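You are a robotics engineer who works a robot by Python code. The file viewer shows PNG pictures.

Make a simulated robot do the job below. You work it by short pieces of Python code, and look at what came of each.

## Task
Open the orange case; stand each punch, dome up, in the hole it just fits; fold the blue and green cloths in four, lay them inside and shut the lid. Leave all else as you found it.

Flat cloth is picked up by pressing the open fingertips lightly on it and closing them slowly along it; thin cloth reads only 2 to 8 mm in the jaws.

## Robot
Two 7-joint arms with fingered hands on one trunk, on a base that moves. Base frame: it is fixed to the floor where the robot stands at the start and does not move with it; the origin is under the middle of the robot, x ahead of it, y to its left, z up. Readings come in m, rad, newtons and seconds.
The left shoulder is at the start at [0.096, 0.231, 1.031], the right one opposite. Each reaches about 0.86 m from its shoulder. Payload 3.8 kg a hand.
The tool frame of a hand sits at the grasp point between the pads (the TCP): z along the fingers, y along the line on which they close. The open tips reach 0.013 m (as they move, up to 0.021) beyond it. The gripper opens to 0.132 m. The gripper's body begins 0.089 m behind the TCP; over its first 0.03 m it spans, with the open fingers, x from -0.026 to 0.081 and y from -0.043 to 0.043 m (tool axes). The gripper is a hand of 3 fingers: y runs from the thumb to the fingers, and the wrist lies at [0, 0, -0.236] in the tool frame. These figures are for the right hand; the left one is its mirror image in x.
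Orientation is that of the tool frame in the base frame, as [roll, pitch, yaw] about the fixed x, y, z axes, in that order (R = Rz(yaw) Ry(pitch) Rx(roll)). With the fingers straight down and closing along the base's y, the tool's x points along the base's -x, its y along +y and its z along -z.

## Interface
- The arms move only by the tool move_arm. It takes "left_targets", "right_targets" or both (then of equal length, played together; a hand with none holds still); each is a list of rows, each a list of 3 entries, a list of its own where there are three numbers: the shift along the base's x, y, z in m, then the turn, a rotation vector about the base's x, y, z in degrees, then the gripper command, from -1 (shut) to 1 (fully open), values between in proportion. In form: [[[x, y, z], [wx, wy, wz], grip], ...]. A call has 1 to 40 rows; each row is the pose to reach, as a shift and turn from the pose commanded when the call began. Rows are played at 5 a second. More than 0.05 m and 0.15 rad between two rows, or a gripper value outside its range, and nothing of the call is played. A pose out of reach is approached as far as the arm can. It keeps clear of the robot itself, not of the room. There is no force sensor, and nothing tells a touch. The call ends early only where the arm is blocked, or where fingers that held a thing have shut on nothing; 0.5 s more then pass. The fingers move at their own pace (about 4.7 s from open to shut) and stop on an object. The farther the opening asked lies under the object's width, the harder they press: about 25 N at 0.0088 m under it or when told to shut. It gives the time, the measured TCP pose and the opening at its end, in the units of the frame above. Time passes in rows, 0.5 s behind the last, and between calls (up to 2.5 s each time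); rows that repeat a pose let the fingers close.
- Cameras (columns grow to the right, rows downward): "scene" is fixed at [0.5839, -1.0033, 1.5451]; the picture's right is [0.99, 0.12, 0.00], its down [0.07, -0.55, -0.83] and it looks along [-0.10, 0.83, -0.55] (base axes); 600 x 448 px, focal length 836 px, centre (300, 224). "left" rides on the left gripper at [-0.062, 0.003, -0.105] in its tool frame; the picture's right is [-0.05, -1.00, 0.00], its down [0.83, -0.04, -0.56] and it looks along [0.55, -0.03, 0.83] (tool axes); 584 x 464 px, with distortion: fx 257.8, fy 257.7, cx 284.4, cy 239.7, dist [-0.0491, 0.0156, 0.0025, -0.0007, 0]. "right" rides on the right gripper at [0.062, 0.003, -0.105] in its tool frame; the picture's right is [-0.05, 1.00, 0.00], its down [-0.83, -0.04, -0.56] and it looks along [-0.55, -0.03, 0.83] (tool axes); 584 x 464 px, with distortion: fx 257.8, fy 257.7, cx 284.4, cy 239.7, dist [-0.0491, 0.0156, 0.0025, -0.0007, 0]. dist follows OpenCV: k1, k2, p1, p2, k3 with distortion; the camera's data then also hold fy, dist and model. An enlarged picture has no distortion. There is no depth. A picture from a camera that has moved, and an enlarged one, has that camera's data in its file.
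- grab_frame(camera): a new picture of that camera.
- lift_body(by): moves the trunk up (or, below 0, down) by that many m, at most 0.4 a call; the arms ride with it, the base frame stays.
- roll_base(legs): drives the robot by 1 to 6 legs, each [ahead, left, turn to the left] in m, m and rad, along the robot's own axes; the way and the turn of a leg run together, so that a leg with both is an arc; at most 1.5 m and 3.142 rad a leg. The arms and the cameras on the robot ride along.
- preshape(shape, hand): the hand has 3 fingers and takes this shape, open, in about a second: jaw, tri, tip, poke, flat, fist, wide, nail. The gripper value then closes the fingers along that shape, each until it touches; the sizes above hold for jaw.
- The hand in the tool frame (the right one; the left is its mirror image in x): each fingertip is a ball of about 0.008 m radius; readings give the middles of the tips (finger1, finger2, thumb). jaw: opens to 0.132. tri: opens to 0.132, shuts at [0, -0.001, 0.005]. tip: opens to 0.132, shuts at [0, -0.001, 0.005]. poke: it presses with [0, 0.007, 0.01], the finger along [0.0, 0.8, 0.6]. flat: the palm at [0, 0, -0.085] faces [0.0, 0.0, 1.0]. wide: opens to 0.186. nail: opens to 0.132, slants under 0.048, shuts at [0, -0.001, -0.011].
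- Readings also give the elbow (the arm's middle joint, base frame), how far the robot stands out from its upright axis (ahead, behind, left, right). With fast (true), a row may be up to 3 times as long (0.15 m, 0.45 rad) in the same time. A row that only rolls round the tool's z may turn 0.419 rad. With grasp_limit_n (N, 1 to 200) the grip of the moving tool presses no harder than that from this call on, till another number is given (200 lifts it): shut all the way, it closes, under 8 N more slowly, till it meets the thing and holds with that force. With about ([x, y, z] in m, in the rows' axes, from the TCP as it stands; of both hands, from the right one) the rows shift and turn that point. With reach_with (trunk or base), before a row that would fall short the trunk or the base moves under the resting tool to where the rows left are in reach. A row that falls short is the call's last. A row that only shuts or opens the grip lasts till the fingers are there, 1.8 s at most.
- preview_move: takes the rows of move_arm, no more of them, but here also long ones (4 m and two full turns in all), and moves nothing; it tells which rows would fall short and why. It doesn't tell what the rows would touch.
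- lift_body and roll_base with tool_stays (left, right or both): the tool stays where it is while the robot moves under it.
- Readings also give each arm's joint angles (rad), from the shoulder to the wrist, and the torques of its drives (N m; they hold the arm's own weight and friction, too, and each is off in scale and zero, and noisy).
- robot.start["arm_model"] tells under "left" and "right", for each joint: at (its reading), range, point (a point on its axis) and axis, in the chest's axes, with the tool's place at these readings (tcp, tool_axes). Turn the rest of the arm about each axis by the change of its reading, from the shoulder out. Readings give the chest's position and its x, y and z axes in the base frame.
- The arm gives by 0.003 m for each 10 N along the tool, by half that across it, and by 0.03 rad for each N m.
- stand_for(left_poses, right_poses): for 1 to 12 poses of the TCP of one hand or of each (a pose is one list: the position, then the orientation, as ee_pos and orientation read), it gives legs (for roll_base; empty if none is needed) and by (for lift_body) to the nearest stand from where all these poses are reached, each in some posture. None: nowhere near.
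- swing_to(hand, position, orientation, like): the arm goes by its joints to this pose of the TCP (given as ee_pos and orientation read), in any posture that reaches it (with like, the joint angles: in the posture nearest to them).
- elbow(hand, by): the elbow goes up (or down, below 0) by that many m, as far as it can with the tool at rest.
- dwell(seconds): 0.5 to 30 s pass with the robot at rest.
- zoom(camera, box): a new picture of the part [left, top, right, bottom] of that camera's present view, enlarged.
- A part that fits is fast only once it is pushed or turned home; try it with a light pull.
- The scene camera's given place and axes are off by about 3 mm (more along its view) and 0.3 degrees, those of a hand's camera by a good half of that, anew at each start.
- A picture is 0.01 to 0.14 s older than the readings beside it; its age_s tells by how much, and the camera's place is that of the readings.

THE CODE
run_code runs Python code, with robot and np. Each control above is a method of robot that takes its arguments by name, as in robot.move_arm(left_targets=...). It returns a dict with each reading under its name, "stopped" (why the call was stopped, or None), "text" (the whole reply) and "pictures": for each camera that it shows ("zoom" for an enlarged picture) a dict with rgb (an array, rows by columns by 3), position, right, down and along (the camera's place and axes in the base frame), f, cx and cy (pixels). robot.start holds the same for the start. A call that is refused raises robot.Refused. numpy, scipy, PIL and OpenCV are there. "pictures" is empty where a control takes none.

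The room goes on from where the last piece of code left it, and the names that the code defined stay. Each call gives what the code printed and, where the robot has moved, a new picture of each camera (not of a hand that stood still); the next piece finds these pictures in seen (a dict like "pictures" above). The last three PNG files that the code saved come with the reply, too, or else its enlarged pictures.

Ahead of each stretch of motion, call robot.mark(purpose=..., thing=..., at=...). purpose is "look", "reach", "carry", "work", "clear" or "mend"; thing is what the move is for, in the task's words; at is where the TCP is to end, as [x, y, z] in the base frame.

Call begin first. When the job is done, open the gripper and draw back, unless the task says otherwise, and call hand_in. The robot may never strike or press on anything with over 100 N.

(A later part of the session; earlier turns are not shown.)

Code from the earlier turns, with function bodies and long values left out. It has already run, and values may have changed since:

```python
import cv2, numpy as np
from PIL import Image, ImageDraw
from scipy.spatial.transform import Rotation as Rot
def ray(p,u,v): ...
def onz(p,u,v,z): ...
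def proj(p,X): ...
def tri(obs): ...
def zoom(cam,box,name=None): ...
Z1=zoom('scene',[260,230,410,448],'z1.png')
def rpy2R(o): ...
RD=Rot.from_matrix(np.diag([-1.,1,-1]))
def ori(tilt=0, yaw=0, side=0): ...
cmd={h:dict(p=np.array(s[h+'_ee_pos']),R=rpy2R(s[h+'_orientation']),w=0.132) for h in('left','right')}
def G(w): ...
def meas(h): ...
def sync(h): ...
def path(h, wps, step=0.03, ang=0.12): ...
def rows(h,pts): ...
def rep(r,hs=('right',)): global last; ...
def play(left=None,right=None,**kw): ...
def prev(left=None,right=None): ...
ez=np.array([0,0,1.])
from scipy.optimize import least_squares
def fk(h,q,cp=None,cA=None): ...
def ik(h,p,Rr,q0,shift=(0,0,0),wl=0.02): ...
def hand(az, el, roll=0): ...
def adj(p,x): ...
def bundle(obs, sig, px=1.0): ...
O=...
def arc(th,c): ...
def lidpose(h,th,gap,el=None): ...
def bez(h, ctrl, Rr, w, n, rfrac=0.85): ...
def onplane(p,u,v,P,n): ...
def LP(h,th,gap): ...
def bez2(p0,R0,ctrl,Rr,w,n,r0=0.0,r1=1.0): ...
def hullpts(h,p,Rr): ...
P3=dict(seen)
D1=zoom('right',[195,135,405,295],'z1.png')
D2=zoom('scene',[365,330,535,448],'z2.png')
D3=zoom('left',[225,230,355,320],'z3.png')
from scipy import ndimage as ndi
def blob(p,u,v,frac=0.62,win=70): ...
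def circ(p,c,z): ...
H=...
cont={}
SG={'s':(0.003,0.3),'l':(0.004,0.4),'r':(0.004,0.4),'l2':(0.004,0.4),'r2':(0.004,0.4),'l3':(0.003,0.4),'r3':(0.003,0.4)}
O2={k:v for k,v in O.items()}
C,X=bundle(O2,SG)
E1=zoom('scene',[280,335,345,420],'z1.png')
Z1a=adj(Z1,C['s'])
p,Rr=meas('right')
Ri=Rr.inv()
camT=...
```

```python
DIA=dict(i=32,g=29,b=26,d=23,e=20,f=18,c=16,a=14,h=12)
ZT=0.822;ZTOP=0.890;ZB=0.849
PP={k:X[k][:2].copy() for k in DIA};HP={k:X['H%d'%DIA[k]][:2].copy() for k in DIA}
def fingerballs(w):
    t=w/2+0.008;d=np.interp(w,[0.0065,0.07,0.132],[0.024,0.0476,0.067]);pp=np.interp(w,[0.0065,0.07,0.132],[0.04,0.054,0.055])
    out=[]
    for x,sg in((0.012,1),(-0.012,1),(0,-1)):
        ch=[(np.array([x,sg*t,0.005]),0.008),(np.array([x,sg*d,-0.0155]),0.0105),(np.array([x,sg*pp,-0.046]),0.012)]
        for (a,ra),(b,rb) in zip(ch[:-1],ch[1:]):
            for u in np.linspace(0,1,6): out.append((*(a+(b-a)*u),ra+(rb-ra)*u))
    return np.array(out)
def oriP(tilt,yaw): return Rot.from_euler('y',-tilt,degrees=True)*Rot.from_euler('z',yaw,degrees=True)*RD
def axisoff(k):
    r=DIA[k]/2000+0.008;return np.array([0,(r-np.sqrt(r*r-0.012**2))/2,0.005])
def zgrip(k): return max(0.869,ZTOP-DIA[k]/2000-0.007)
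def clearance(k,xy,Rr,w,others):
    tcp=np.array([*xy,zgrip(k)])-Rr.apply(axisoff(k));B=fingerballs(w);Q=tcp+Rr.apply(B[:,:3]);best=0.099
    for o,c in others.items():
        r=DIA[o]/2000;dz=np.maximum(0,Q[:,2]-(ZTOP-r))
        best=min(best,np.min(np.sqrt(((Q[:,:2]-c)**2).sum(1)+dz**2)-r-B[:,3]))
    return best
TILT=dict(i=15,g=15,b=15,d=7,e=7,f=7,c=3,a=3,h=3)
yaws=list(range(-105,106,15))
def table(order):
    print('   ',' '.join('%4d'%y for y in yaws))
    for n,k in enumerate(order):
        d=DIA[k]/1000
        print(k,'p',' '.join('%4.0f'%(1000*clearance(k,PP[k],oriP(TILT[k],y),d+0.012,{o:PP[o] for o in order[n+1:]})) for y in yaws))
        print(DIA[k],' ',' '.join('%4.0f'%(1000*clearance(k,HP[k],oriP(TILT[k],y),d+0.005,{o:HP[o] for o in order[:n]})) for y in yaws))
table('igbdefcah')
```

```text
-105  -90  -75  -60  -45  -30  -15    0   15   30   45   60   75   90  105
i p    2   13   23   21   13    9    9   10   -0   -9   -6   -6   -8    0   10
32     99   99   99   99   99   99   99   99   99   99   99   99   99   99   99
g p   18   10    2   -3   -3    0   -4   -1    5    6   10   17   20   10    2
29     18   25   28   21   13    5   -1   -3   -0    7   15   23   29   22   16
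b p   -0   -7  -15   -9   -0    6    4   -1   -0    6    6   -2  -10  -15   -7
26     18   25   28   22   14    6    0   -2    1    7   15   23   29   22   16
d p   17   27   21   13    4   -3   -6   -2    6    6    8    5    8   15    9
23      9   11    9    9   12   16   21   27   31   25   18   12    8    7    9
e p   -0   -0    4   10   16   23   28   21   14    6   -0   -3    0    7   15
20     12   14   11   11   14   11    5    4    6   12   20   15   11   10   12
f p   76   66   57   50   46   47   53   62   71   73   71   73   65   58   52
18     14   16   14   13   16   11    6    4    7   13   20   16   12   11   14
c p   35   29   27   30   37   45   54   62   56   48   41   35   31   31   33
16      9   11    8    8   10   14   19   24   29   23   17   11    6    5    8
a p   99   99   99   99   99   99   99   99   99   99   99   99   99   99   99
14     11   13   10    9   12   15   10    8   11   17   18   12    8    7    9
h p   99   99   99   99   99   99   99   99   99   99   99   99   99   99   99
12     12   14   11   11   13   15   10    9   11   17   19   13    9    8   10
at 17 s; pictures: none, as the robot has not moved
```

```python
def unit(v): return v/np.linalg.norm(v)
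def sil(p,c,u,r,L=0.068,parts='sdb',n=14):
    # silhouette points of a punch (dome centre c, axis u) and points slightly outside of them
    o=np.array(p['position']);v=o-c;vh=v-(v@u)*u;D=np.linalg.norm(vh);a=vh/D;b=np.cross(u,a);ph=np.arccos(r/D);P=[];N=[];T=[]
    if 's' in parts:
        for sg in(1,-1):
            nn=a*np.cos(ph)+sg*b*np.sin(ph)
            for t in np.linspace(0.03,0.93,n): P.append(c+nn*r-u*t*(L-r));N.append(nn);T.append('s')
    if 'd' in parts:
        d=np.linalg.norm(v);w=v/d;e2=np.cross(w,b)*np.sign(np.cross(w,b)@u);al=np.arccos(r/d)
        for t in np.radians(np.linspace(8,172,n)):
            nn=w*np.cos(al)+(b*np.cos(t)+e2*np.sin(t))*np.sin(al);P.append(c+nn*r);N.append(nn);T.append('d')
    if 'b' in parts:
        for t in np.linspace(-ph*0.85,ph*0.85,n):
            nn=a*np.cos(t)+b*np.sin(t);P.append(c-u*(L-r)+nn*r);N.append(nn-u*0);T.append('b')
    P=np.array(P);uv=proj(p,P);nv=proj(p,P+np.array(N)*1e-4)-uv
    if 'b' in parts:
        ub=uv[-n:];tg=np.gradient(ub,axis=0);nb=np.c_[tg[:,1],-tg[:,0]];nb*=np.sign((nb*(ub-proj(p,c-u*(L-r)))).sum(1))[:,None];nv[-n:]=nb
    return uv,nv/np.linalg.norm(nv,axis=1)[:,None],np.array(T)
def prep(p,sg=1.2):
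    if 'G' not in p:
        im=p['rgb'].astype(np.float32);p['G']=cv2.GaussianBlur(np.sqrt(im+4)*16,(0,0),sg);b=cv2.GaussianBlur(im,(0,0),2)
        teal=(b[...,1]>1.45*b[...,0]+2)&(b[...,2]>1.45*b[...,0]+2)&(b[...,2]<1.3*b[...,1]);p['teal']=ndi.binary_dilation(teal,iterations=4)
    return p['G']
def edges(p,uv,nv,rng):
    Gm=prep(p);ts=np.arange(-rng,rng+0.01,0.5);tg=np.c_[-nv[:,1],nv[:,0]];prof=0
    for k in(-3,-1.5,0,1.5,3):
        Q=uv[:,None]+nv[:,None]*ts[None,:,None]+tg[:,None]*k-0.5
        prof=prof+np.stack([ndi.map_coordinates(Gm[...,ch],[Q[...,1],Q[...,0]],order=1,mode='nearest') for ch in range(3)],-1)/5
    g=np.linalg.norm(np.gradient(prof,axis=1),axis=2);j=np.argmax(g*np.exp(-0.5*(ts/rng)**2),1);st=g[np.arange(len(uv)),j]
    E=uv+nv*ts[j][:,None];Hh,Ww=Gm.shape[:2];ok=(E[:,0]>2)&(E[:,0]<Ww-3)&(E[:,1]>2)&(E[:,1]<Hh-3)&(st>0.7)&(j>0)&(j<len(ts)-1)
    ok&=~p['teal'][np.clip(E[:,1].astype(int),0,Hh-1),np.clip(E[:,0].astype(int),0,Ww-1)]
    return E,ok,st
def fitp(pics,c0,r,u0=ez,sc=(0.004,0.004,0.004),su=0.0001,parts='sdb',rngs=(14,8,4,3),L=0.068):
    x=np.zeros(5)
    def mk(x): return c0+x[:3],unit(u0+np.array([x[3],x[4],0]))
    for rng in rngs:
        D=[]
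        for p in pics:
            uv,nv,T=sil(p,*mk(x),r,L,parts);E,ok,st=edges(p,uv,nv,rng);D.append((E,nv,ok*np.clip(st/3,0.3,1)))
        def f(x): return np.concatenate([((sil(p,*mk(x),r,L,parts)[0]-E)*nv).sum(1)*w for p,(E,nv,w) in zip(pics,D)]+[x[:3]/sc,x[3:]/su])
        rs=least_squares(f,x,loss='cauchy',f_scale=max(1,rng/4),x_scale=[1e-3]*3+[1e-2]*2);x=rs.x
    return mk(x)+(float(np.median(np.abs(rs.fun[:-5][rs.fun[:-5]!=0]))),int((rs.fun[:-5]!=0).sum()))
def show(p,name,pts=(),gam=0.6):
    im=(255*(p['rgb']/255.)**gam).astype(np.uint8);im=cv2.resize(im,None,fx=1.5,fy=1.5,interpolation=cv2.INTER_CUBIC)
    for uv,col in pts:
        for u,v in np.atleast_2d(uv): cv2.circle(im,(int(round((u*1.5-0.5)*16)),int(round((v*1.5-0.5)*16))),18,col,-1,cv2.LINE_AA,4)
    Image.fromarray(im).save(name)
def zoomat(cam,pic,P,half):
    u,v=proj(pic,P);Hh,Ww=pic['rgb'].shape[:2];hv=half*Hh/Ww;u=np.clip(u,half,Ww-half);v=np.clip(v,hv,Hh-hv)
    return zoom(cam,[float(u-half),float(v-hv),float(u+half),float(v+hv)])
def told(P,pic,c):
    o=np.array(pic['position']);return o+Rot.from_rotvec(c[3:]).inv().apply(P-o-c[:3])
k='i';r_=DIA[k]/2000
c0=told(np.array([*PP[k],ZTOP-r_]),P3['right'],C['r3']);print(c0)
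z=zoomat('right',P3['right'],c0,70);f1=fitp([z],c0,r_,parts='sd');print(f1)
show(z,'z1.png',[(sil(z,f1[0],f1[1],r_)[0],(255,0,0))])
e1=adj(E1,C['s']);f2=fitp([e1],np.array([*PP[k],ZTOP-r_]),r_);print(f2);show(e1,'z2.png',[(sil(e1,f2[0],f2[1],r_)[0],(255,0,0))])
```

```text
[ 0.5283 -0.2969  0.8768]
(array([ 0.5271, -0.297 ,  0.8739]), array([0., 0., 1.]), 0.31230571034313737, 42)
(array([ 0.5242, -0.2883,  0.8665]), array([-0., -0.,  1.]), 0.16395805660899204, 56)
at 17 s; pictures: z1.png, z2.png
```

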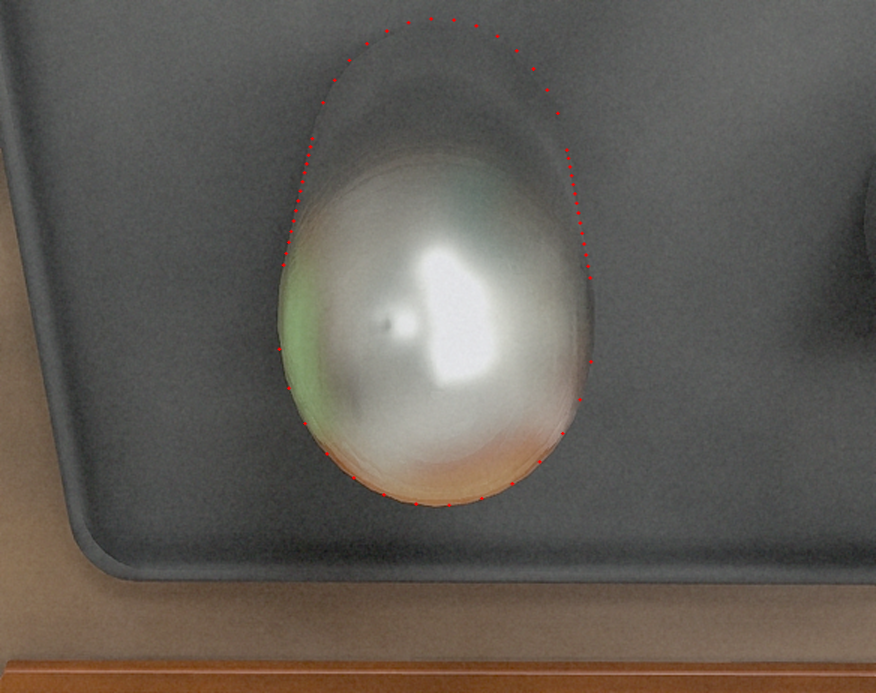

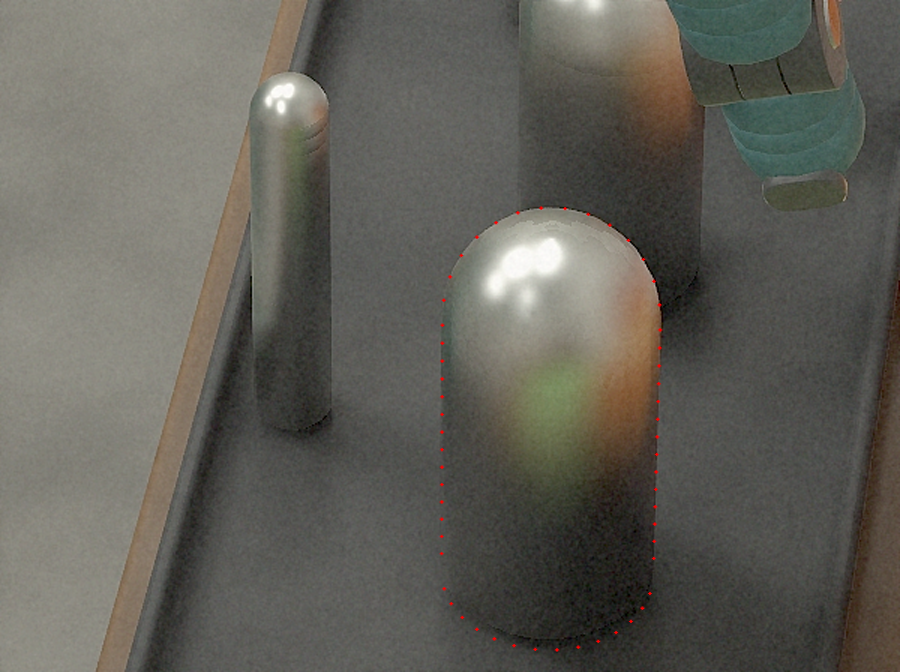

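```python
r=robot.preshape(shape='jaw',hand='right') if False else None
def smooth(p0,ctrl,n,ease=True):
    P=[np.array(p0,float)]+[np.array(c,float) for c in ctrl];out=[]
    for i in range(1,n+1):
        t=i/n
        if ease: t=1-(1-t)**1.5
        Q=P
        while len(Q)>1: Q=[a*(1-t)+b*t for a,b in zip(Q[:-1],Q[1:])]
        out.append(Q[0])
    return out
k='i';Rk=oriP(15,0);gp=np.array([0.5275,-0.297,0.8705])-Rk.apply(axisoff(k))
robot.mark(purpose='reach',thing='32 mm punch',at=list(gp))
pts=[(p,Rk,0.046) for p in smooth(cmd['right']['p'],[gp+[0,0,0.07],gp+[0,0,0.04],gp],6)]
r=play(right=pts);print(r['right_fingertips'])
def totool(P,h='right'):
    p,Rr=meas(h);return Rr.inv().apply(P-p)
pic=robot.grab_frame(camera='right')['pictures']['right']
z=zoomat('right',pic,np.array([0.5275,-0.297,0.865]),100);f1=fitp([z],np.array([0.5275,-0.297,0.875]),r_,parts='sd');print(f1,totool(f1[0]))
tips=[meas('right')[0]+meas('right')[1].apply(t) for t in r['right_fingertips']]
show(z,'z1.png',[(sil(z,f1[0],f1[1],r_)[0],(255,0,0))]+[(sil(z,t,ez,0.008,parts='d')[0],(255,255,0)) for t in tips]+[(sil(z,t,-ez,0.008,parts='d')[0],(255,255,0)) for t in tips])
```

```text
right [0.5254, -0.2984, 0.8753] [3.14, 0.26, 3.142] w 0.047 elbow [0.3191, -0.5569, 1.064] q [1.585, 1.667, -0.682, 2.351, -1.499, 1.566, 2.712] tq [7.31, 6.88, 5.49, -1.78, -0.26, -0.11, -0.01]
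stopped None clock 18.9
 err right [-0.0008  0.0002 -0.    ] [0.09 0.1  0.05]
[[0.012, 0.0313, 0.0047], [-0.0128, 0.0311, 0.0044], [0.0003, -0.0315, 0.0045]]
(array([ 0.528 , -0.2967,  0.8739]), array([0., 0., 1.]), 0.36180869702537, 41) [-0.0021  0.0017  0.002 ]
at 19 s; pictures: scene, right, z1.png
```

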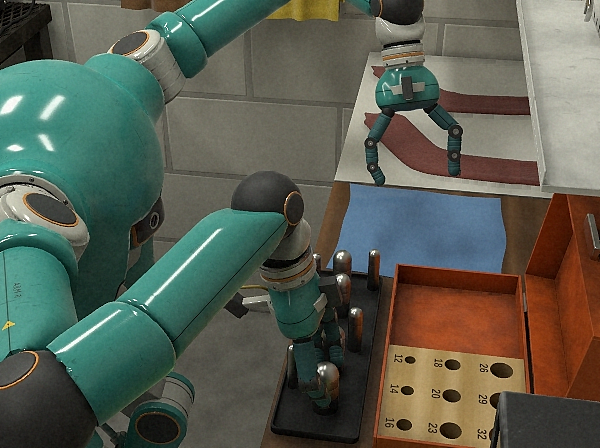

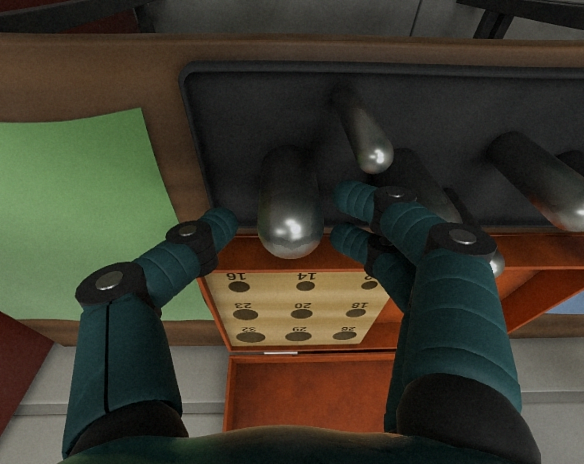

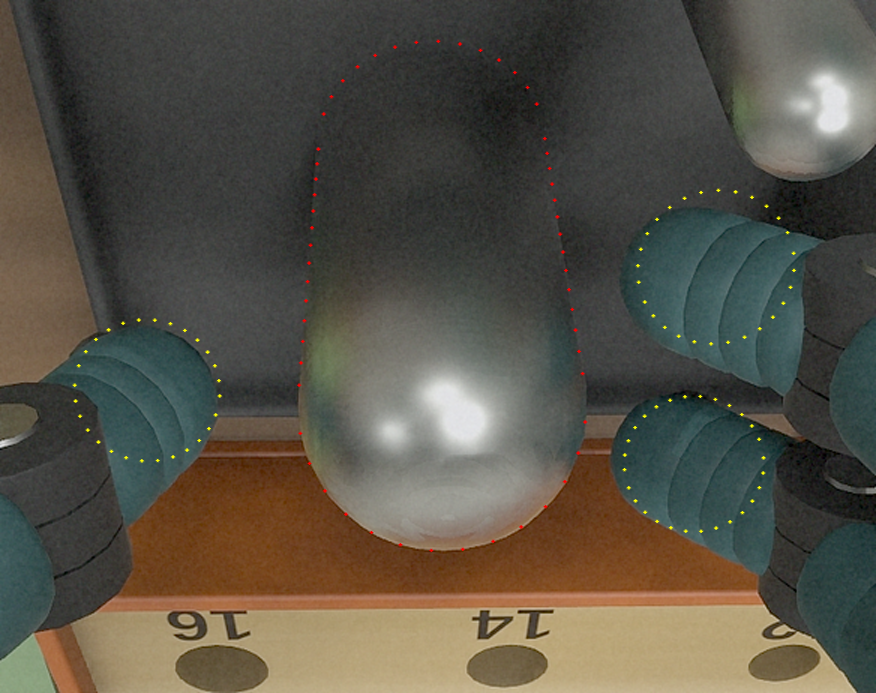

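```python
gp=cmd['right']['p']+[0.0006,0.0009,-0.001]
r=play(right=[(gp,Rk,0.04),(gp,Rk,0.0),(gp,Rk,0.0)],grasp_limit_n=18);print(r['right_fingertips'])
hp=np.array([*(HP[k]+[0.002,-0.0015]),0.8695+ZB-ZT+0.007])-Rk.apply(axisoff(k))
robot.mark(purpose='carry',thing='32 mm punch',at=list(hp))
if r['right_grip_width']>0.02:
    pts=[(gp+[0,0,0.012],Rk,0.0)]+[(p,Rk,0.0) for p in smooth(gp+[0,0,0.012],[gp+[0,0,0.075],hp+[-0.07,0.01,0.018],hp+[0,0,0.008],hp],11)]
    print([p.round(3).tolist() for p,_,_ in pts])
    r=play(right=pts);print(r['right_fingertips'])
```

```text
right [0.5264, -0.2973, 0.8741] [3.14, 0.26, 3.142] w 0.0227 elbow [0.321, -0.5568, 1.0621] q [1.585, 1.66, -0.684, 2.349, -1.504, 1.567, 2.716] tq [8.04, 6.22, 5.45, -1.9, -0.12, 0.15, 0.0]
stopped None clock 21.0
 err right [-0.0004  0.0004 -0.0002] [0.09 0.1  0.05]
[[0.0119, 0.021, 0.0052], [-0.0118, 0.0177, 0.0047], [0.0007, -0.0189, 0.0039]]
[[0.527, -0.298, 0.886], [0.539, -0.301, 0.912], [0.567, -0.309, 0.923], [0.601, -0.319, 0.927], [0.636, -0.327, 0.926], [0.666, -0.335, 0.923], [0.69, -0.34, 0.92], [0.707, -0.344, 0.916], [0.718, -0.346, 0.913], [0.724, -0.347, 0.911], [0.726, -0.347, 0.909], [0.727, -0.347, 0.908]]
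right [0.7265, -0.3475, 0.9083] [-3.142, 0.26, -3.14] w 0.0227 elbow [0.423, -0.488, 1.031] q [1.801, 1.269, -0.785, 1.478, -1.737, 1.721, 2.162] tq [15.35, 7.37, 7.69, 0.25, -0.22, -0.32, 0.01]
stopped None clock 23.8
 err right [-0.0001 -0.0003 -0.    ] [0.02 0.1  0.1 ]
[[0.0119, 0.021, 0.0052], [-0.0118, 0.0177, 0.0047], [0.0007, -0.0189, 0.0039]]
at 24 s; pictures: scene, right
```

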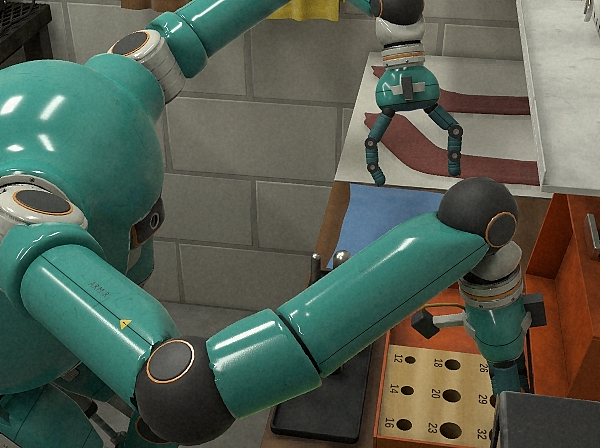

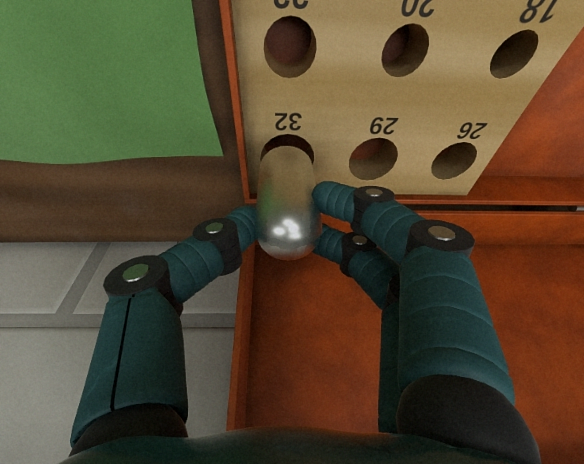

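```python
def ring(p,c,r,n=24):
    t=np.linspace(0,2*np.pi,n,endpoint=False);N=np.c_[np.cos(t),np.sin(t),0*t];uv=proj(p,c+N*r)
    tg=proj(p,c+N*r+np.c_[-np.sin(t),np.cos(t),0*t]*1e-4)-uv;nv=np.c_[tg[:,1],-tg[:,0]];return uv,nv/np.linalg.norm(nv,axis=1)[:,None]
HR={k:(DIA[k]+1.2)/2000 for k in DIA}
def inpunch(p,uv,c,u,r,L=0.068,m=0.0008):
    out=[]
    for a in uv:
        o,d=ray(p,*a);ts=np.linspace(0,L-r,25);Q=c-np.outer(ts,u)-o;out.append(np.min(np.linalg.norm(Q-np.outer(Q@d,d),axis=1))<r+m)
    return np.array(out)
def fitholes(pics,keys,d0=np.zeros(3),occ=(),rngs=(25,12,5,3),own=None,sd=0.01):
    # shift (and a small turn) of the block that lays the holes' rims on the edges
    cen=np.array([*np.mean([HP[k] for k in keys],0),ZB]);x=np.r_[d0,0,0,0]
    def ctr(k,x): return cen+x[:3]+Rot.from_rotvec(x[3:]).apply(np.array([*HP[k],ZB])-cen)
    for rng in rngs:
        D=[]
        for p in pics:
            for k in keys:
                uv,nv=ring(p,ctr(k,x),HR[k]);E,ok,st=edges(p,uv,nv,rng)
                for c,u,r in occ: ok&=~inpunch(p,uv,c,u,r)
                ok&=st>2;D.append((p,k,E,nv,ok))
        def f(x): return np.concatenate([((ring(p,ctr(k,x),HR[k])[0]-E)*nv).sum(1)*ok for p,k,E,nv,ok in D]+[(x[:3]-d0)/sd,x[3:]/0.008])
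        rs=least_squares(f,x,loss='cauchy',f_scale=max(1,rng/4),x_scale=[1e-3]*3+[1e-2]*3);x=rs.x
    ff=rs.fun[:-6];return {k:ctr(k,x) for k in HP},x,float(np.median(np.abs(ff[ff!=0]))),int((ff!=0).sum())
pic=robot.grab_frame(camera='right')['pictures']['right']
p,Rr=meas('right');c0=p+Rr.apply([-0.001,0.001,0.002])
z=zoomat('right',pic,c0-0.03*ez,95);f1=fitp([z],c0,r_,su=0.05,sc=(0.003,0.003,0.003));print(f1,totool(f1[0]))
zw=zoom('right',[230,0,560,262])
hc,x,e,n=fitholes([zw],'igbdef',np.array([0.002,-0.0015,0]),occ=[(f1[0],f1[1],r_)],rngs=(12,6,3,2));print(x,e,n,hc[k])
print('bottom',f1[0]-f1[1]*(0.068-r_))
show(z,'z1.png',[(sil(z,f1[0],f1[1],r_)[0],(255,0,0)),(ring(z,hc[k],HR[k])[0],(0,255,255))])
show(zw,'z2.png',[(ring(zw,hc[j],HR[j])[0],(0,255,255)) for j in 'igbdef'])
lp=robot.grab_frame(camera='left')['pictures']['left'];zl=zoomat('left',lp,c0-0.035*ez,48);show(zl,'z3.png')
```

```text
(array([ 0.7267, -0.3466,  0.9092]), array([-0.075 ,  0.0092,  0.9971]), 0.46772065095352866, 42) [-0.0004  0.0009 -0.0008]
[ 0.0018 -0.0018  0.0014 -0.0059 -0.002  -0.0131] 0.011124212675370377 132 [ 0.727  -0.3463  0.8508]
bottom [ 0.7306 -0.3471  0.8573]
at 24 s; pictures: z1.png, z2.png, z3.png
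```

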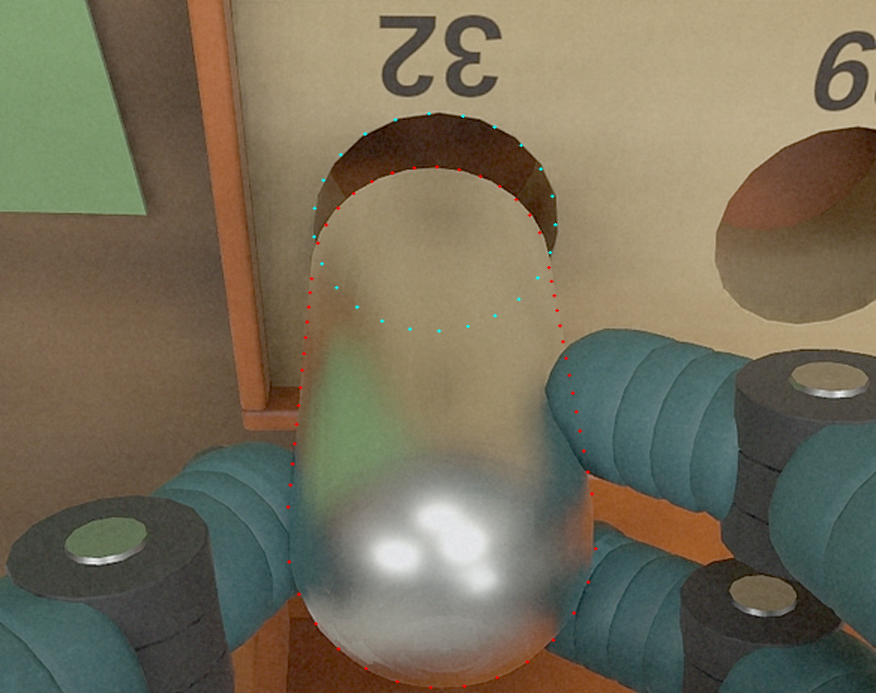

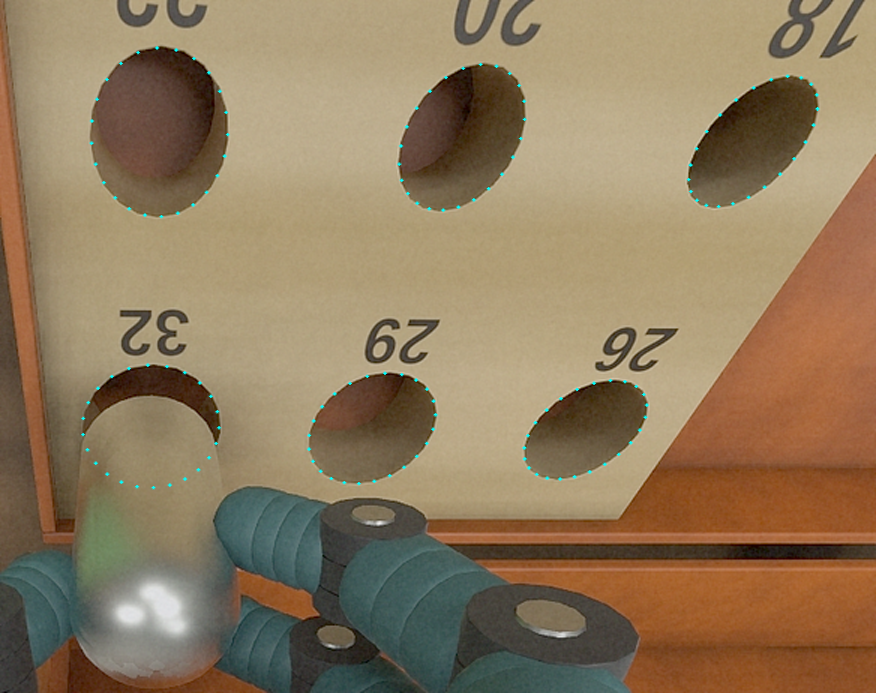

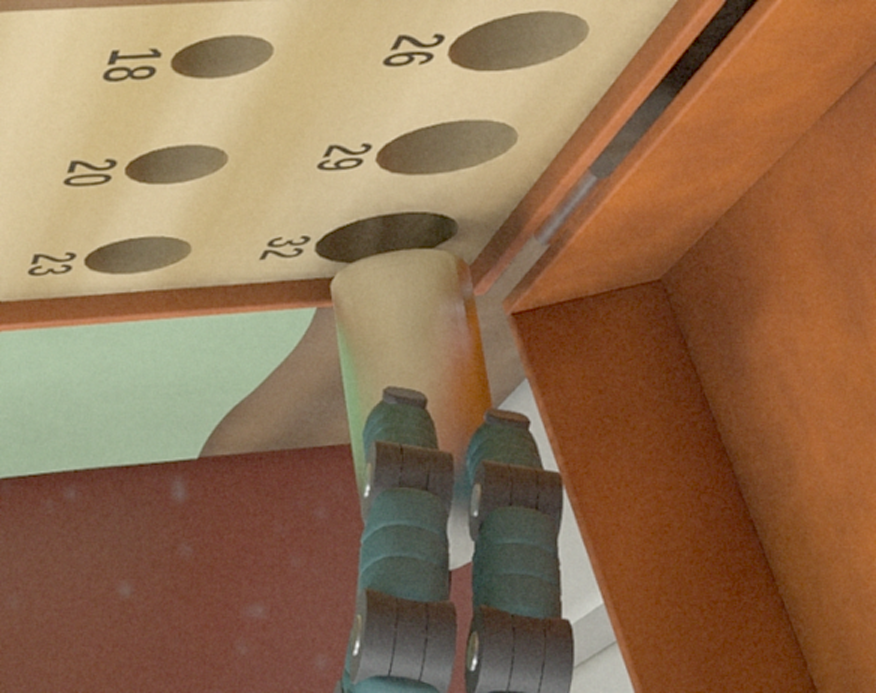

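```python
def tie(p,pw,keys,hc,occ,d0,rngs=(14,8,4,3)):
    # move a camera so that its picture of the holes agrees with the hole centres hc
    cen=np.mean([hc[k] for k in keys],0);x=np.zeros(6);x[:3]=d0
    def cam(p,x):
        q=dict(p);Rm=Rot.from_rotvec(x[3:]);q['position']=cen+Rm.apply(np.array(p['position'])-cen)+x[:3]
        for kk in('right','down','along'): q[kk]=Rm.apply(np.array(p[kk]))
        return q
    prep(pw);prep(p)
    for rng in rngs:
        D=[];q=cam(pw,x)
        for k in keys:
            uv,nv=ring(q,hc[k],HR[k]);E,ok,st=edges(q,uv,nv,rng)
            for c,u,r in occ: ok&=~inpunch(q,uv,c,u,r,m=0.003)
            D.append((k,E,nv,ok&(st>2)))
        def f(x):
            q=cam(pw,x);return np.concatenate([((ring(q,hc[k],HR[k])[0]-E)*nv).sum(1)*ok for k,E,nv,ok in D]+[(x[:3]-d0)/0.004,x[3:]/0.006])
        rs=least_squares(f,x,loss='cauchy',f_scale=max(1,rng/4),x_scale=[1e-3]*3+[1e-2]*3);x=rs.x
    ff=rs.fun[:-6];print(' tie',x,round(float(np.median(np.abs(ff[ff!=0]))),2),int((ff!=0).sum()))
    return cam(p,x)
zla=adj(zl,C['l3']);d0=hc[k]-np.array([*HP[k],ZB])
zlt=tie(zla,zla,'igbdef',hc,[(f1[0],f1[1],r_)],d0)
f2=fitp([z,zlt],f1[0],r_,u0=f1[1],su=0.1,sc=(0.003,0.003,0.003),parts='sd',rngs=(12,6,3));print(f2,totool(f2[0]))
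bot=f2[0]-f2[1]*(f2[0][2]-hc[k][2])/f2[1][2];print('axis at block',bot,'hole',hc[k],'miss',bot-hc[k])
show(z,'z1.png',[(sil(z,f2[0],f2[1],r_)[0],(255,0,0)),(ring(z,hc[k],HR[k])[0],(0,255,255))])
show(zlt,'z2.png',[(sil(zlt,f2[0],f2[1],r_)[0],(255,0,0))]+[(ring(zlt,hc[j],HR[j])[0],(0,255,255)) for j in 'igbdef'])
```

```text
tie [ 0.0014 -0.0019  0.0017 -0.0024  0.0007 -0.0108] 0.02 124
(array([ 0.7273, -0.3466,  0.9088]), array([-0.0331,  0.0099,  0.9994]), 0.1749782522651153, 69) [-0.0009  0.0009 -0.0003]
axis at block [ 0.7292 -0.3472  0.8508] hole [ 0.727  -0.3463  0.8508] miss [ 0.0022 -0.0009  0.    ]
at 24 s; pictures: z1.png, z2.png
```

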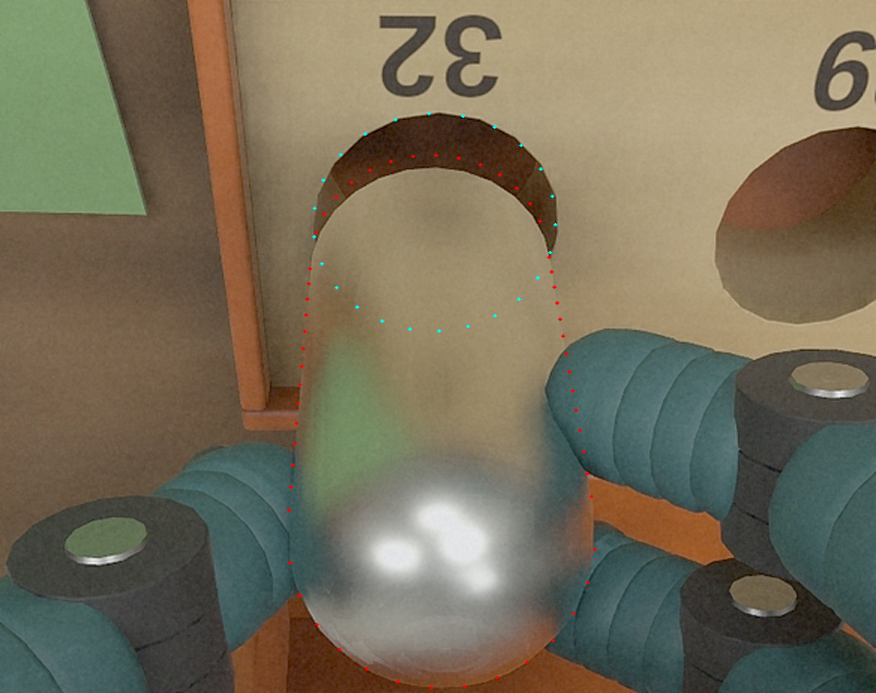

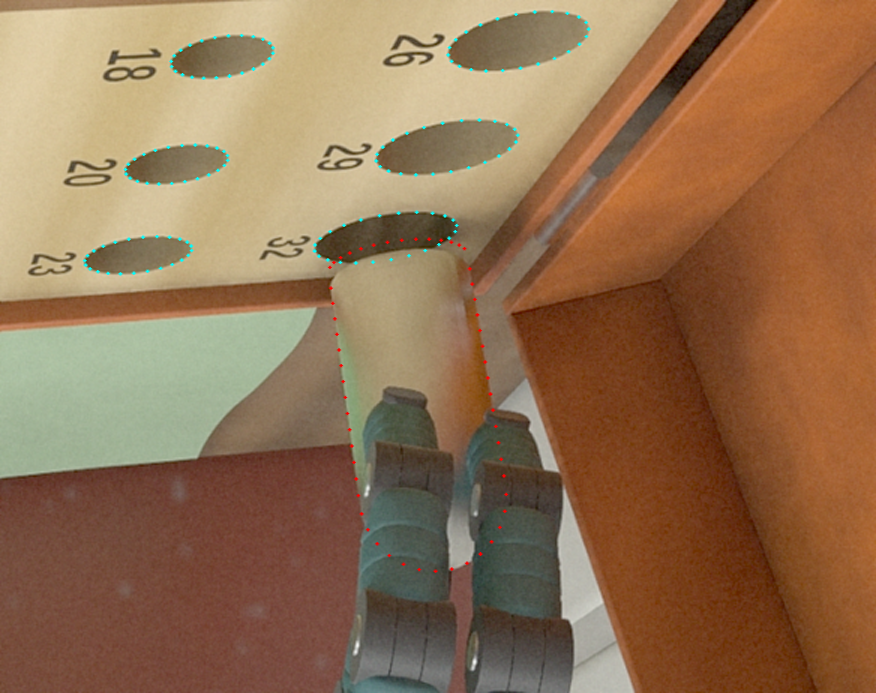

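```python
LP_=0.066
def insert_rows(k,c,u,hole,depth=0.026,straight=1.0):
    r=DIA[k]/2000;bot=c-u*(LP_-r);p0,R0=cmd['right']['p'],cmd['right']['R']
    ax=np.cross(u,ez)*straight;h0=bot[2]-hole[2];out=[]
    for hgt,fr in((min(h0,0.004),0.5),(0.001,0.8),(-0.004,1),(-0.011,1),(-0.019,1),(-depth+0.002,1),(-depth,1)):
        Q=Rot.from_rotvec(ax*fr);out.append((hole+hgt*ez+Q.apply(p0-bot),Q*R0,0.0))
    return out
pts=insert_rows(k,f2[0],f2[1],hc[k])
robot.mark(purpose='carry',thing='32 mm punch',at=list(pts[-1][0]))
r=play(right=pts);print(r['right_fingertips'])
def lookheld(k,name='z1.png'):
    r_=DIA[k]/2000;pic=robot.grab_frame(camera='right')['pictures']['right'];p,Rr=meas('right');c0=p+Rr.apply([-0.001,0.001,0.0])
    z=zoomat('right',pic,c0-0.02*ez,95);f=fitp([z],c0,r_,su=0.02,sc=(0.003,0.003,0.003),parts='sd',L=0.04);print('dome',f[0],totool(f[0]))
    show(z,name,[(sil(z,f[0],f[1],r_,0.04,'sd')[0],(255,0,0))]);return f
f=lookheld(k)
```

```text
right [0.7263, -0.3465, 0.8744] [3.133, 0.229, 3.142] w 0.0227 elbow [0.4229, -0.4892, 1.0172] q [1.745, 1.257, -0.796, 1.475, -1.74, 1.679, 2.162] tq [15.03, 6.94, 7.39, -0.21, -0.26, -0.35, -0.07]
stopped None clock 25.4
 err right [-0.      0.0004  0.    ] [-0.09 -0.02  0.14]
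[[0.0119, 0.021, 0.0052], [-0.0118, 0.0177, 0.0047], [0.0007, -0.0189, 0.0039]]
dome [ 0.7273 -0.3456  0.8747] [-0.0011  0.0009 -0.0001]
at 25 s; pictures: scene, right, z1.png
```

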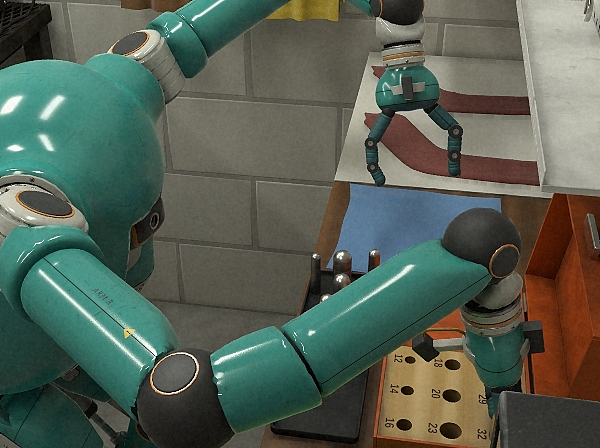

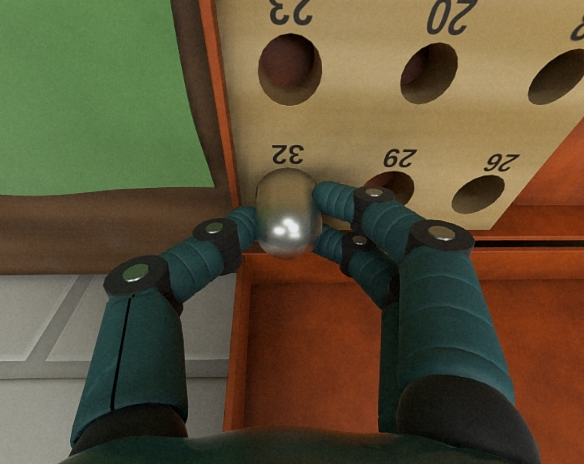

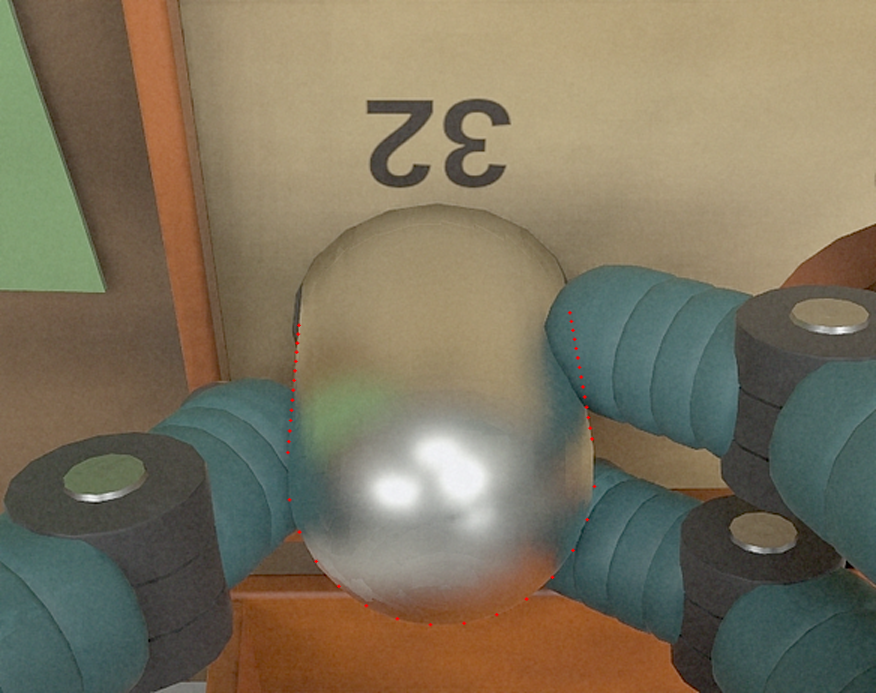

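```python
OFFT=np.array([0.0023,-0.0016,0.0]);LP_=0.066
def axtool(k): return axisoff(k)+[-0.0005,-0.0007,0]
def zg(k): return max(0.8695,ZTOP-DIA[k]/2000-0.006)
def curve(p0,R0,ctrl,R1,w,n,r0=0.15,r1=0.9,ease=True):
    dR=(R1*R0.inv()).as_rotvec()
    return [(p,Rot.from_rotvec(dR*np.clip(((i+1)/n-r0)/(r1-r0),0,1))*R0,w) for i,p in enumerate(smooth(p0,ctrl,n,ease))]
def release_to(kprev,k,Rn,n=10,hov=0.036):
    p0,R0=cmd['right']['p'],cmd['right']['R'];wo=DIA[kprev]/1000+0.005
    robot.mark(purpose='clear',thing='%d mm punch'%DIA[kprev],at=list(p0+[0,0,0.035]))
    up=p0+[-0.001,0,0.032]
    play(right=[(p0,R0,wo),(p0+[0,0,0.012],R0,wo),(up,R0,wo)])
    g=np.array([*(PP[k]+OFFT[:2]),zg(k)])-Rn.apply(axtool(k));a=g+[0,0,hov]
    robot.mark(purpose='reach',thing='%d mm punch'%DIA[k],at=list(g))
    return play(right=curve(up,R0,[up+[-0.04,0,0.025],a+[0.01,0,0.03],a],Rn,DIA[k]/1000+0.012,n))
def findpunch(k,half=75):
    r_=DIA[k]/2000;pic=robot.grab_frame(camera='right')['pictures']['right'];c0=np.array([*(PP[k]+OFFT[:2]),ZTOP-r_])
    z=zoomat('right',pic,c0-0.012*ez,half);f=fitp([z],c0,r_,sc=(0.003,0.003,0.001),parts='sd',rngs=(18,10,5,3),L=LP_);print('punch',k,f[0],'shift',f[0]-c0,f[2:])
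    show(z,'z1.png',[(sil(z,f[0],f[1],r_,LP_-0.001)[0],(255,0,0))]);return f[0]
k='g';Rk=oriP(15,45)
r=release_to('i',k,Rk);cp=findpunch(k)
```

```text
right [0.7247, -0.3468, 0.9064] [3.133, 0.229, 3.142] w 0.037 elbow [0.427, -0.4851, 1.031] q [1.806, 1.255, -0.785, 1.447, -1.723, 1.742, 2.15] tq [14.01, 5.9, 6.13, -0.35, -0.18, -0.1, -0.08]
stopped None clock 27.3
 err right [-0.0006  0.0001  0.    ] [-0.09 -0.02  0.14]
right [0.5292, -0.2302, 0.9106] [-2.951, 0.185, -2.338] w 0.0405 elbow [0.4, -0.5079, 1.0539] q [1.829, 1.379, -0.749, 2.306, -1.482, 1.782, 2.152] tq [9.63, 4.93, 5.38, -1.76, -0.15, -0.03, 0.0]
stopped None clock 29.7
 err right [-0.0008  0.0001  0.0002] [-0.09 -0.17  0.01]
punch g [ 0.5312 -0.2288  0.8756] shift [0.0002 0.0004 0.0001] (0.4478703562806098, 39)
at 30 s; pictures: scene, right, z1.png
```

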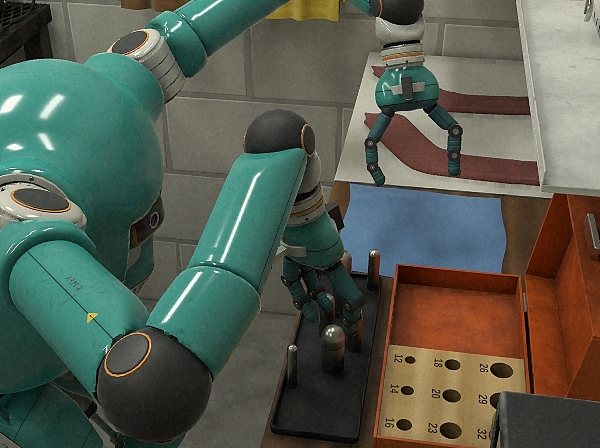

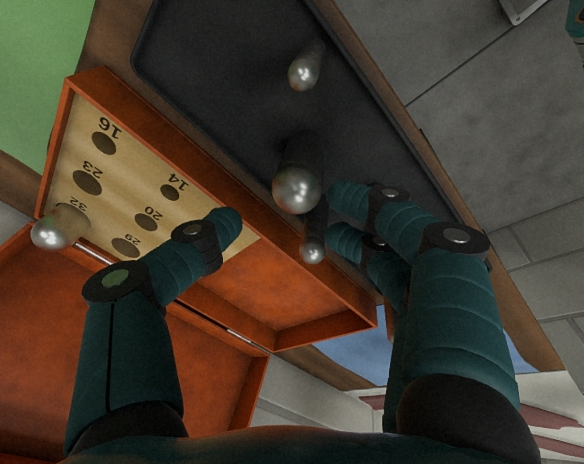

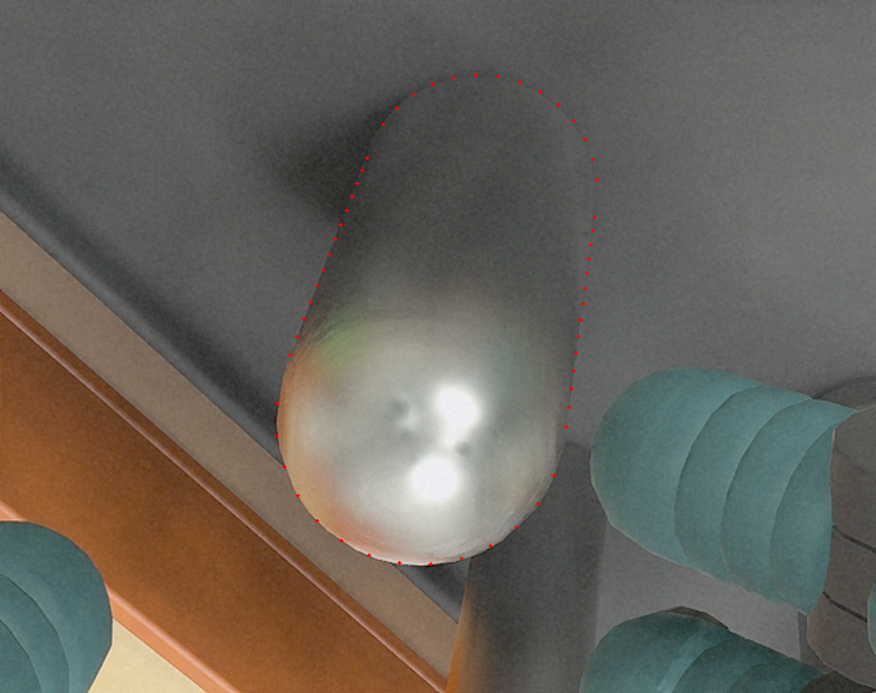

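```python
OFFH=np.array([0.0015,-0.002,0.0015])
def pick_carry(k,cp,Rk,force,Rh=None,lift=0.075,n=11,via=None,hov=0.007):
    Rh=Rk if Rh is None else Rh
    p0=cmd['right']['p'];e=p0-meas('right')[0];w=DIA[k]/1000+0.012
    g=np.array([cp[0],cp[1],zg(k)])-Rk.apply(axtool(k))+e*[0.5,0.5,0]
    pts=[]
    if p0[2]-g[2]>0.01: pts=[(g+[0,0,(p0[2]-g[2])*a],Rk,w) for a in(0.6,0.25,0.05,0)]
    r=play(right=pts+[(g,Rk,w-0.004),(g,Rk,0.0),(g,Rk,0.0)],grasp_limit_n=force);print(r['right_fingertips'])
    assert r['right_grip_width']>DIA[k]/1000-0.0135 and not r['stopped']
    hp=np.array([*(HP[k]+OFFH[:2]),zg(k)+0.027+hov])-Rh.apply(axtool(k))
    robot.mark(purpose='carry',thing='%d mm punch'%DIA[k],at=list(hp-[0,0,0.027+hov]))
    ctrl=[g+[0,0,lift],hp+[-0.07,0.01,0.018],hp+[0,0,0.008],hp] if via is None else via(g,hp)
    pts=[(g+[0,0,0.012],Rk,0.0)]+curve(g+[0,0,0.012],Rk,ctrl,Rh,0.0,n)
    r=play(right=pts);print(r['right_fingertips'])
placed=['i']
def occl(hcx): return [(np.array([*hcx[j][:2],hcx[j][2]+0.039-DIA[j]/2000]),ez,DIA[j]/2000) for j in placed]
def measure(k,second='left',lkeys=None):
    r_=DIA[k]/2000;pic=robot.grab_frame(camera='right')['pictures']['right'];p,Rr=meas('right')
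    c0=p+Rr.apply(axtool(k))+(ZTOP-r_-zg(k))*ez
    z=zoomat('right',pic,c0-0.028*ez,85);f1=fitp([z],c0,r_,su=0.03,sc=(0.002,0.002,0.002),L=LP_-0.001);print('hand only',f1)
    h0={j:np.array([*HP[j],ZB])+OFFH for j in HP};keys=[j for j in DIA if j not in placed]
    zw=zoomat('right',pic,np.mean([h0[j] for j in keys]+[h0[k]]*len(keys),0),190)
    oc=[(f1[0],f1[1],r_)]+occl(h0)
    hc,x,e,n=fitholes([zw,z],keys,OFFH,occ=oc,rngs=(14,7,3,2),sd=0.003);print('holes',x,round(e,2),n)
    g={'left':'l3','scene':'s'}[second];lp=robot.grab_frame(camera=second)['pictures'][second]
    zl=adj(zoomat(second,adj(lp,C[g]),c0-0.035*ez,50 if second=='left' else 65),C[g]);d0=hc[k]-np.array([*HP[k],ZB])
    zlt=tie(zl,zl,keys,hc,oc,d0)
    f2=fitp([z,zlt],f1[0],r_,u0=f1[1],su=0.1,sc=(0.003,0.003,0.003),parts='sdb' if second=='scene' else 'sd',rngs=(12,6,3),L=LP_-0.001);print('both',f2,totool(f2[0]))
    bot=f2[0]-f2[1]*(LP_-r_);print('bottom - hole',bot-hc[k])
    show(z,'z1.png',[(sil(z,f2[0],f2[1],r_,LP_-0.001)[0],(255,0,0)),(ring(z,hc[k],HR[k])[0],(0,255,255))])
    show(zlt,'z2.png',[(sil(zlt,f2[0],f2[1],r_,LP_-0.001)[0],(255,0,0))]+[(ring(zlt,hc[j],HR[j])[0],(0,255,255)) for j in keys])
    return f2[0],f2[1],hc[k]
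pick_carry(k,cp,Rk,16);m=measure(k)
```

```text
right [0.5305, -0.2295, 0.8746] [-2.951, 0.183, -2.342] w 0.0213 elbow [0.3971, -0.5121, 1.037] q [1.745, 1.375, -0.782, 2.344, -1.574, 1.724, 2.162] tq [10.11, 4.8, 5.54, -1.46, -0.1, -0.03, -0.05]
stopped None clock 32.8
 err right [-0.0002  0.0004  0.0002] [-0.17 -0.09 -0.21]
[[0.0124, 0.0185, 0.005], [-0.0117, 0.017, 0.0054], [0.0001, -0.0182, 0.0036]]
right [0.729, -0.2925, 0.9086] [-2.958, 0.181, -2.34] w 0.0213 elbow [0.444, -0.4631, 1.0368] q [1.888, 1.185, -0.874, 1.497, -1.733, 1.719, 1.501] tq [15.85, 6.61, 7.46, 0.06, -0.3, -0.3, -0.01]
stopped None clock 35.4
 err right [-0.0003  0.0006  0.0002] [ 0.02  0.27 -0.03]
[[0.0124, 0.0185, 0.005], [-0.0117, 0.017, 0.0054], [0.0004, -0.0172, 0.0027]]
hand only (array([ 0.7299, -0.2919,  0.9098]), array([-0.0539,  0.0311,  0.9981]), 0.06172927736009833, 42)
holes [ 0.0016 -0.0006  0.001  -0.0005 -0.0057 -0.0125] 0.03 118
 tie [ 0.0012 -0.0006  0.0015  0.0025 -0.003  -0.0095] 0.03 96
both (array([ 0.7297, -0.292 ,  0.91  ]), array([-0.0536,  0.0307,  0.9981]), 0.30246506240454557, 67) [-0.0011 -0.0004 -0.0012]
bottom - hole [ 0.0022 -0.0022  0.0082]
at 35 s; pictures: scene, right, z1.png, z2.png
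```

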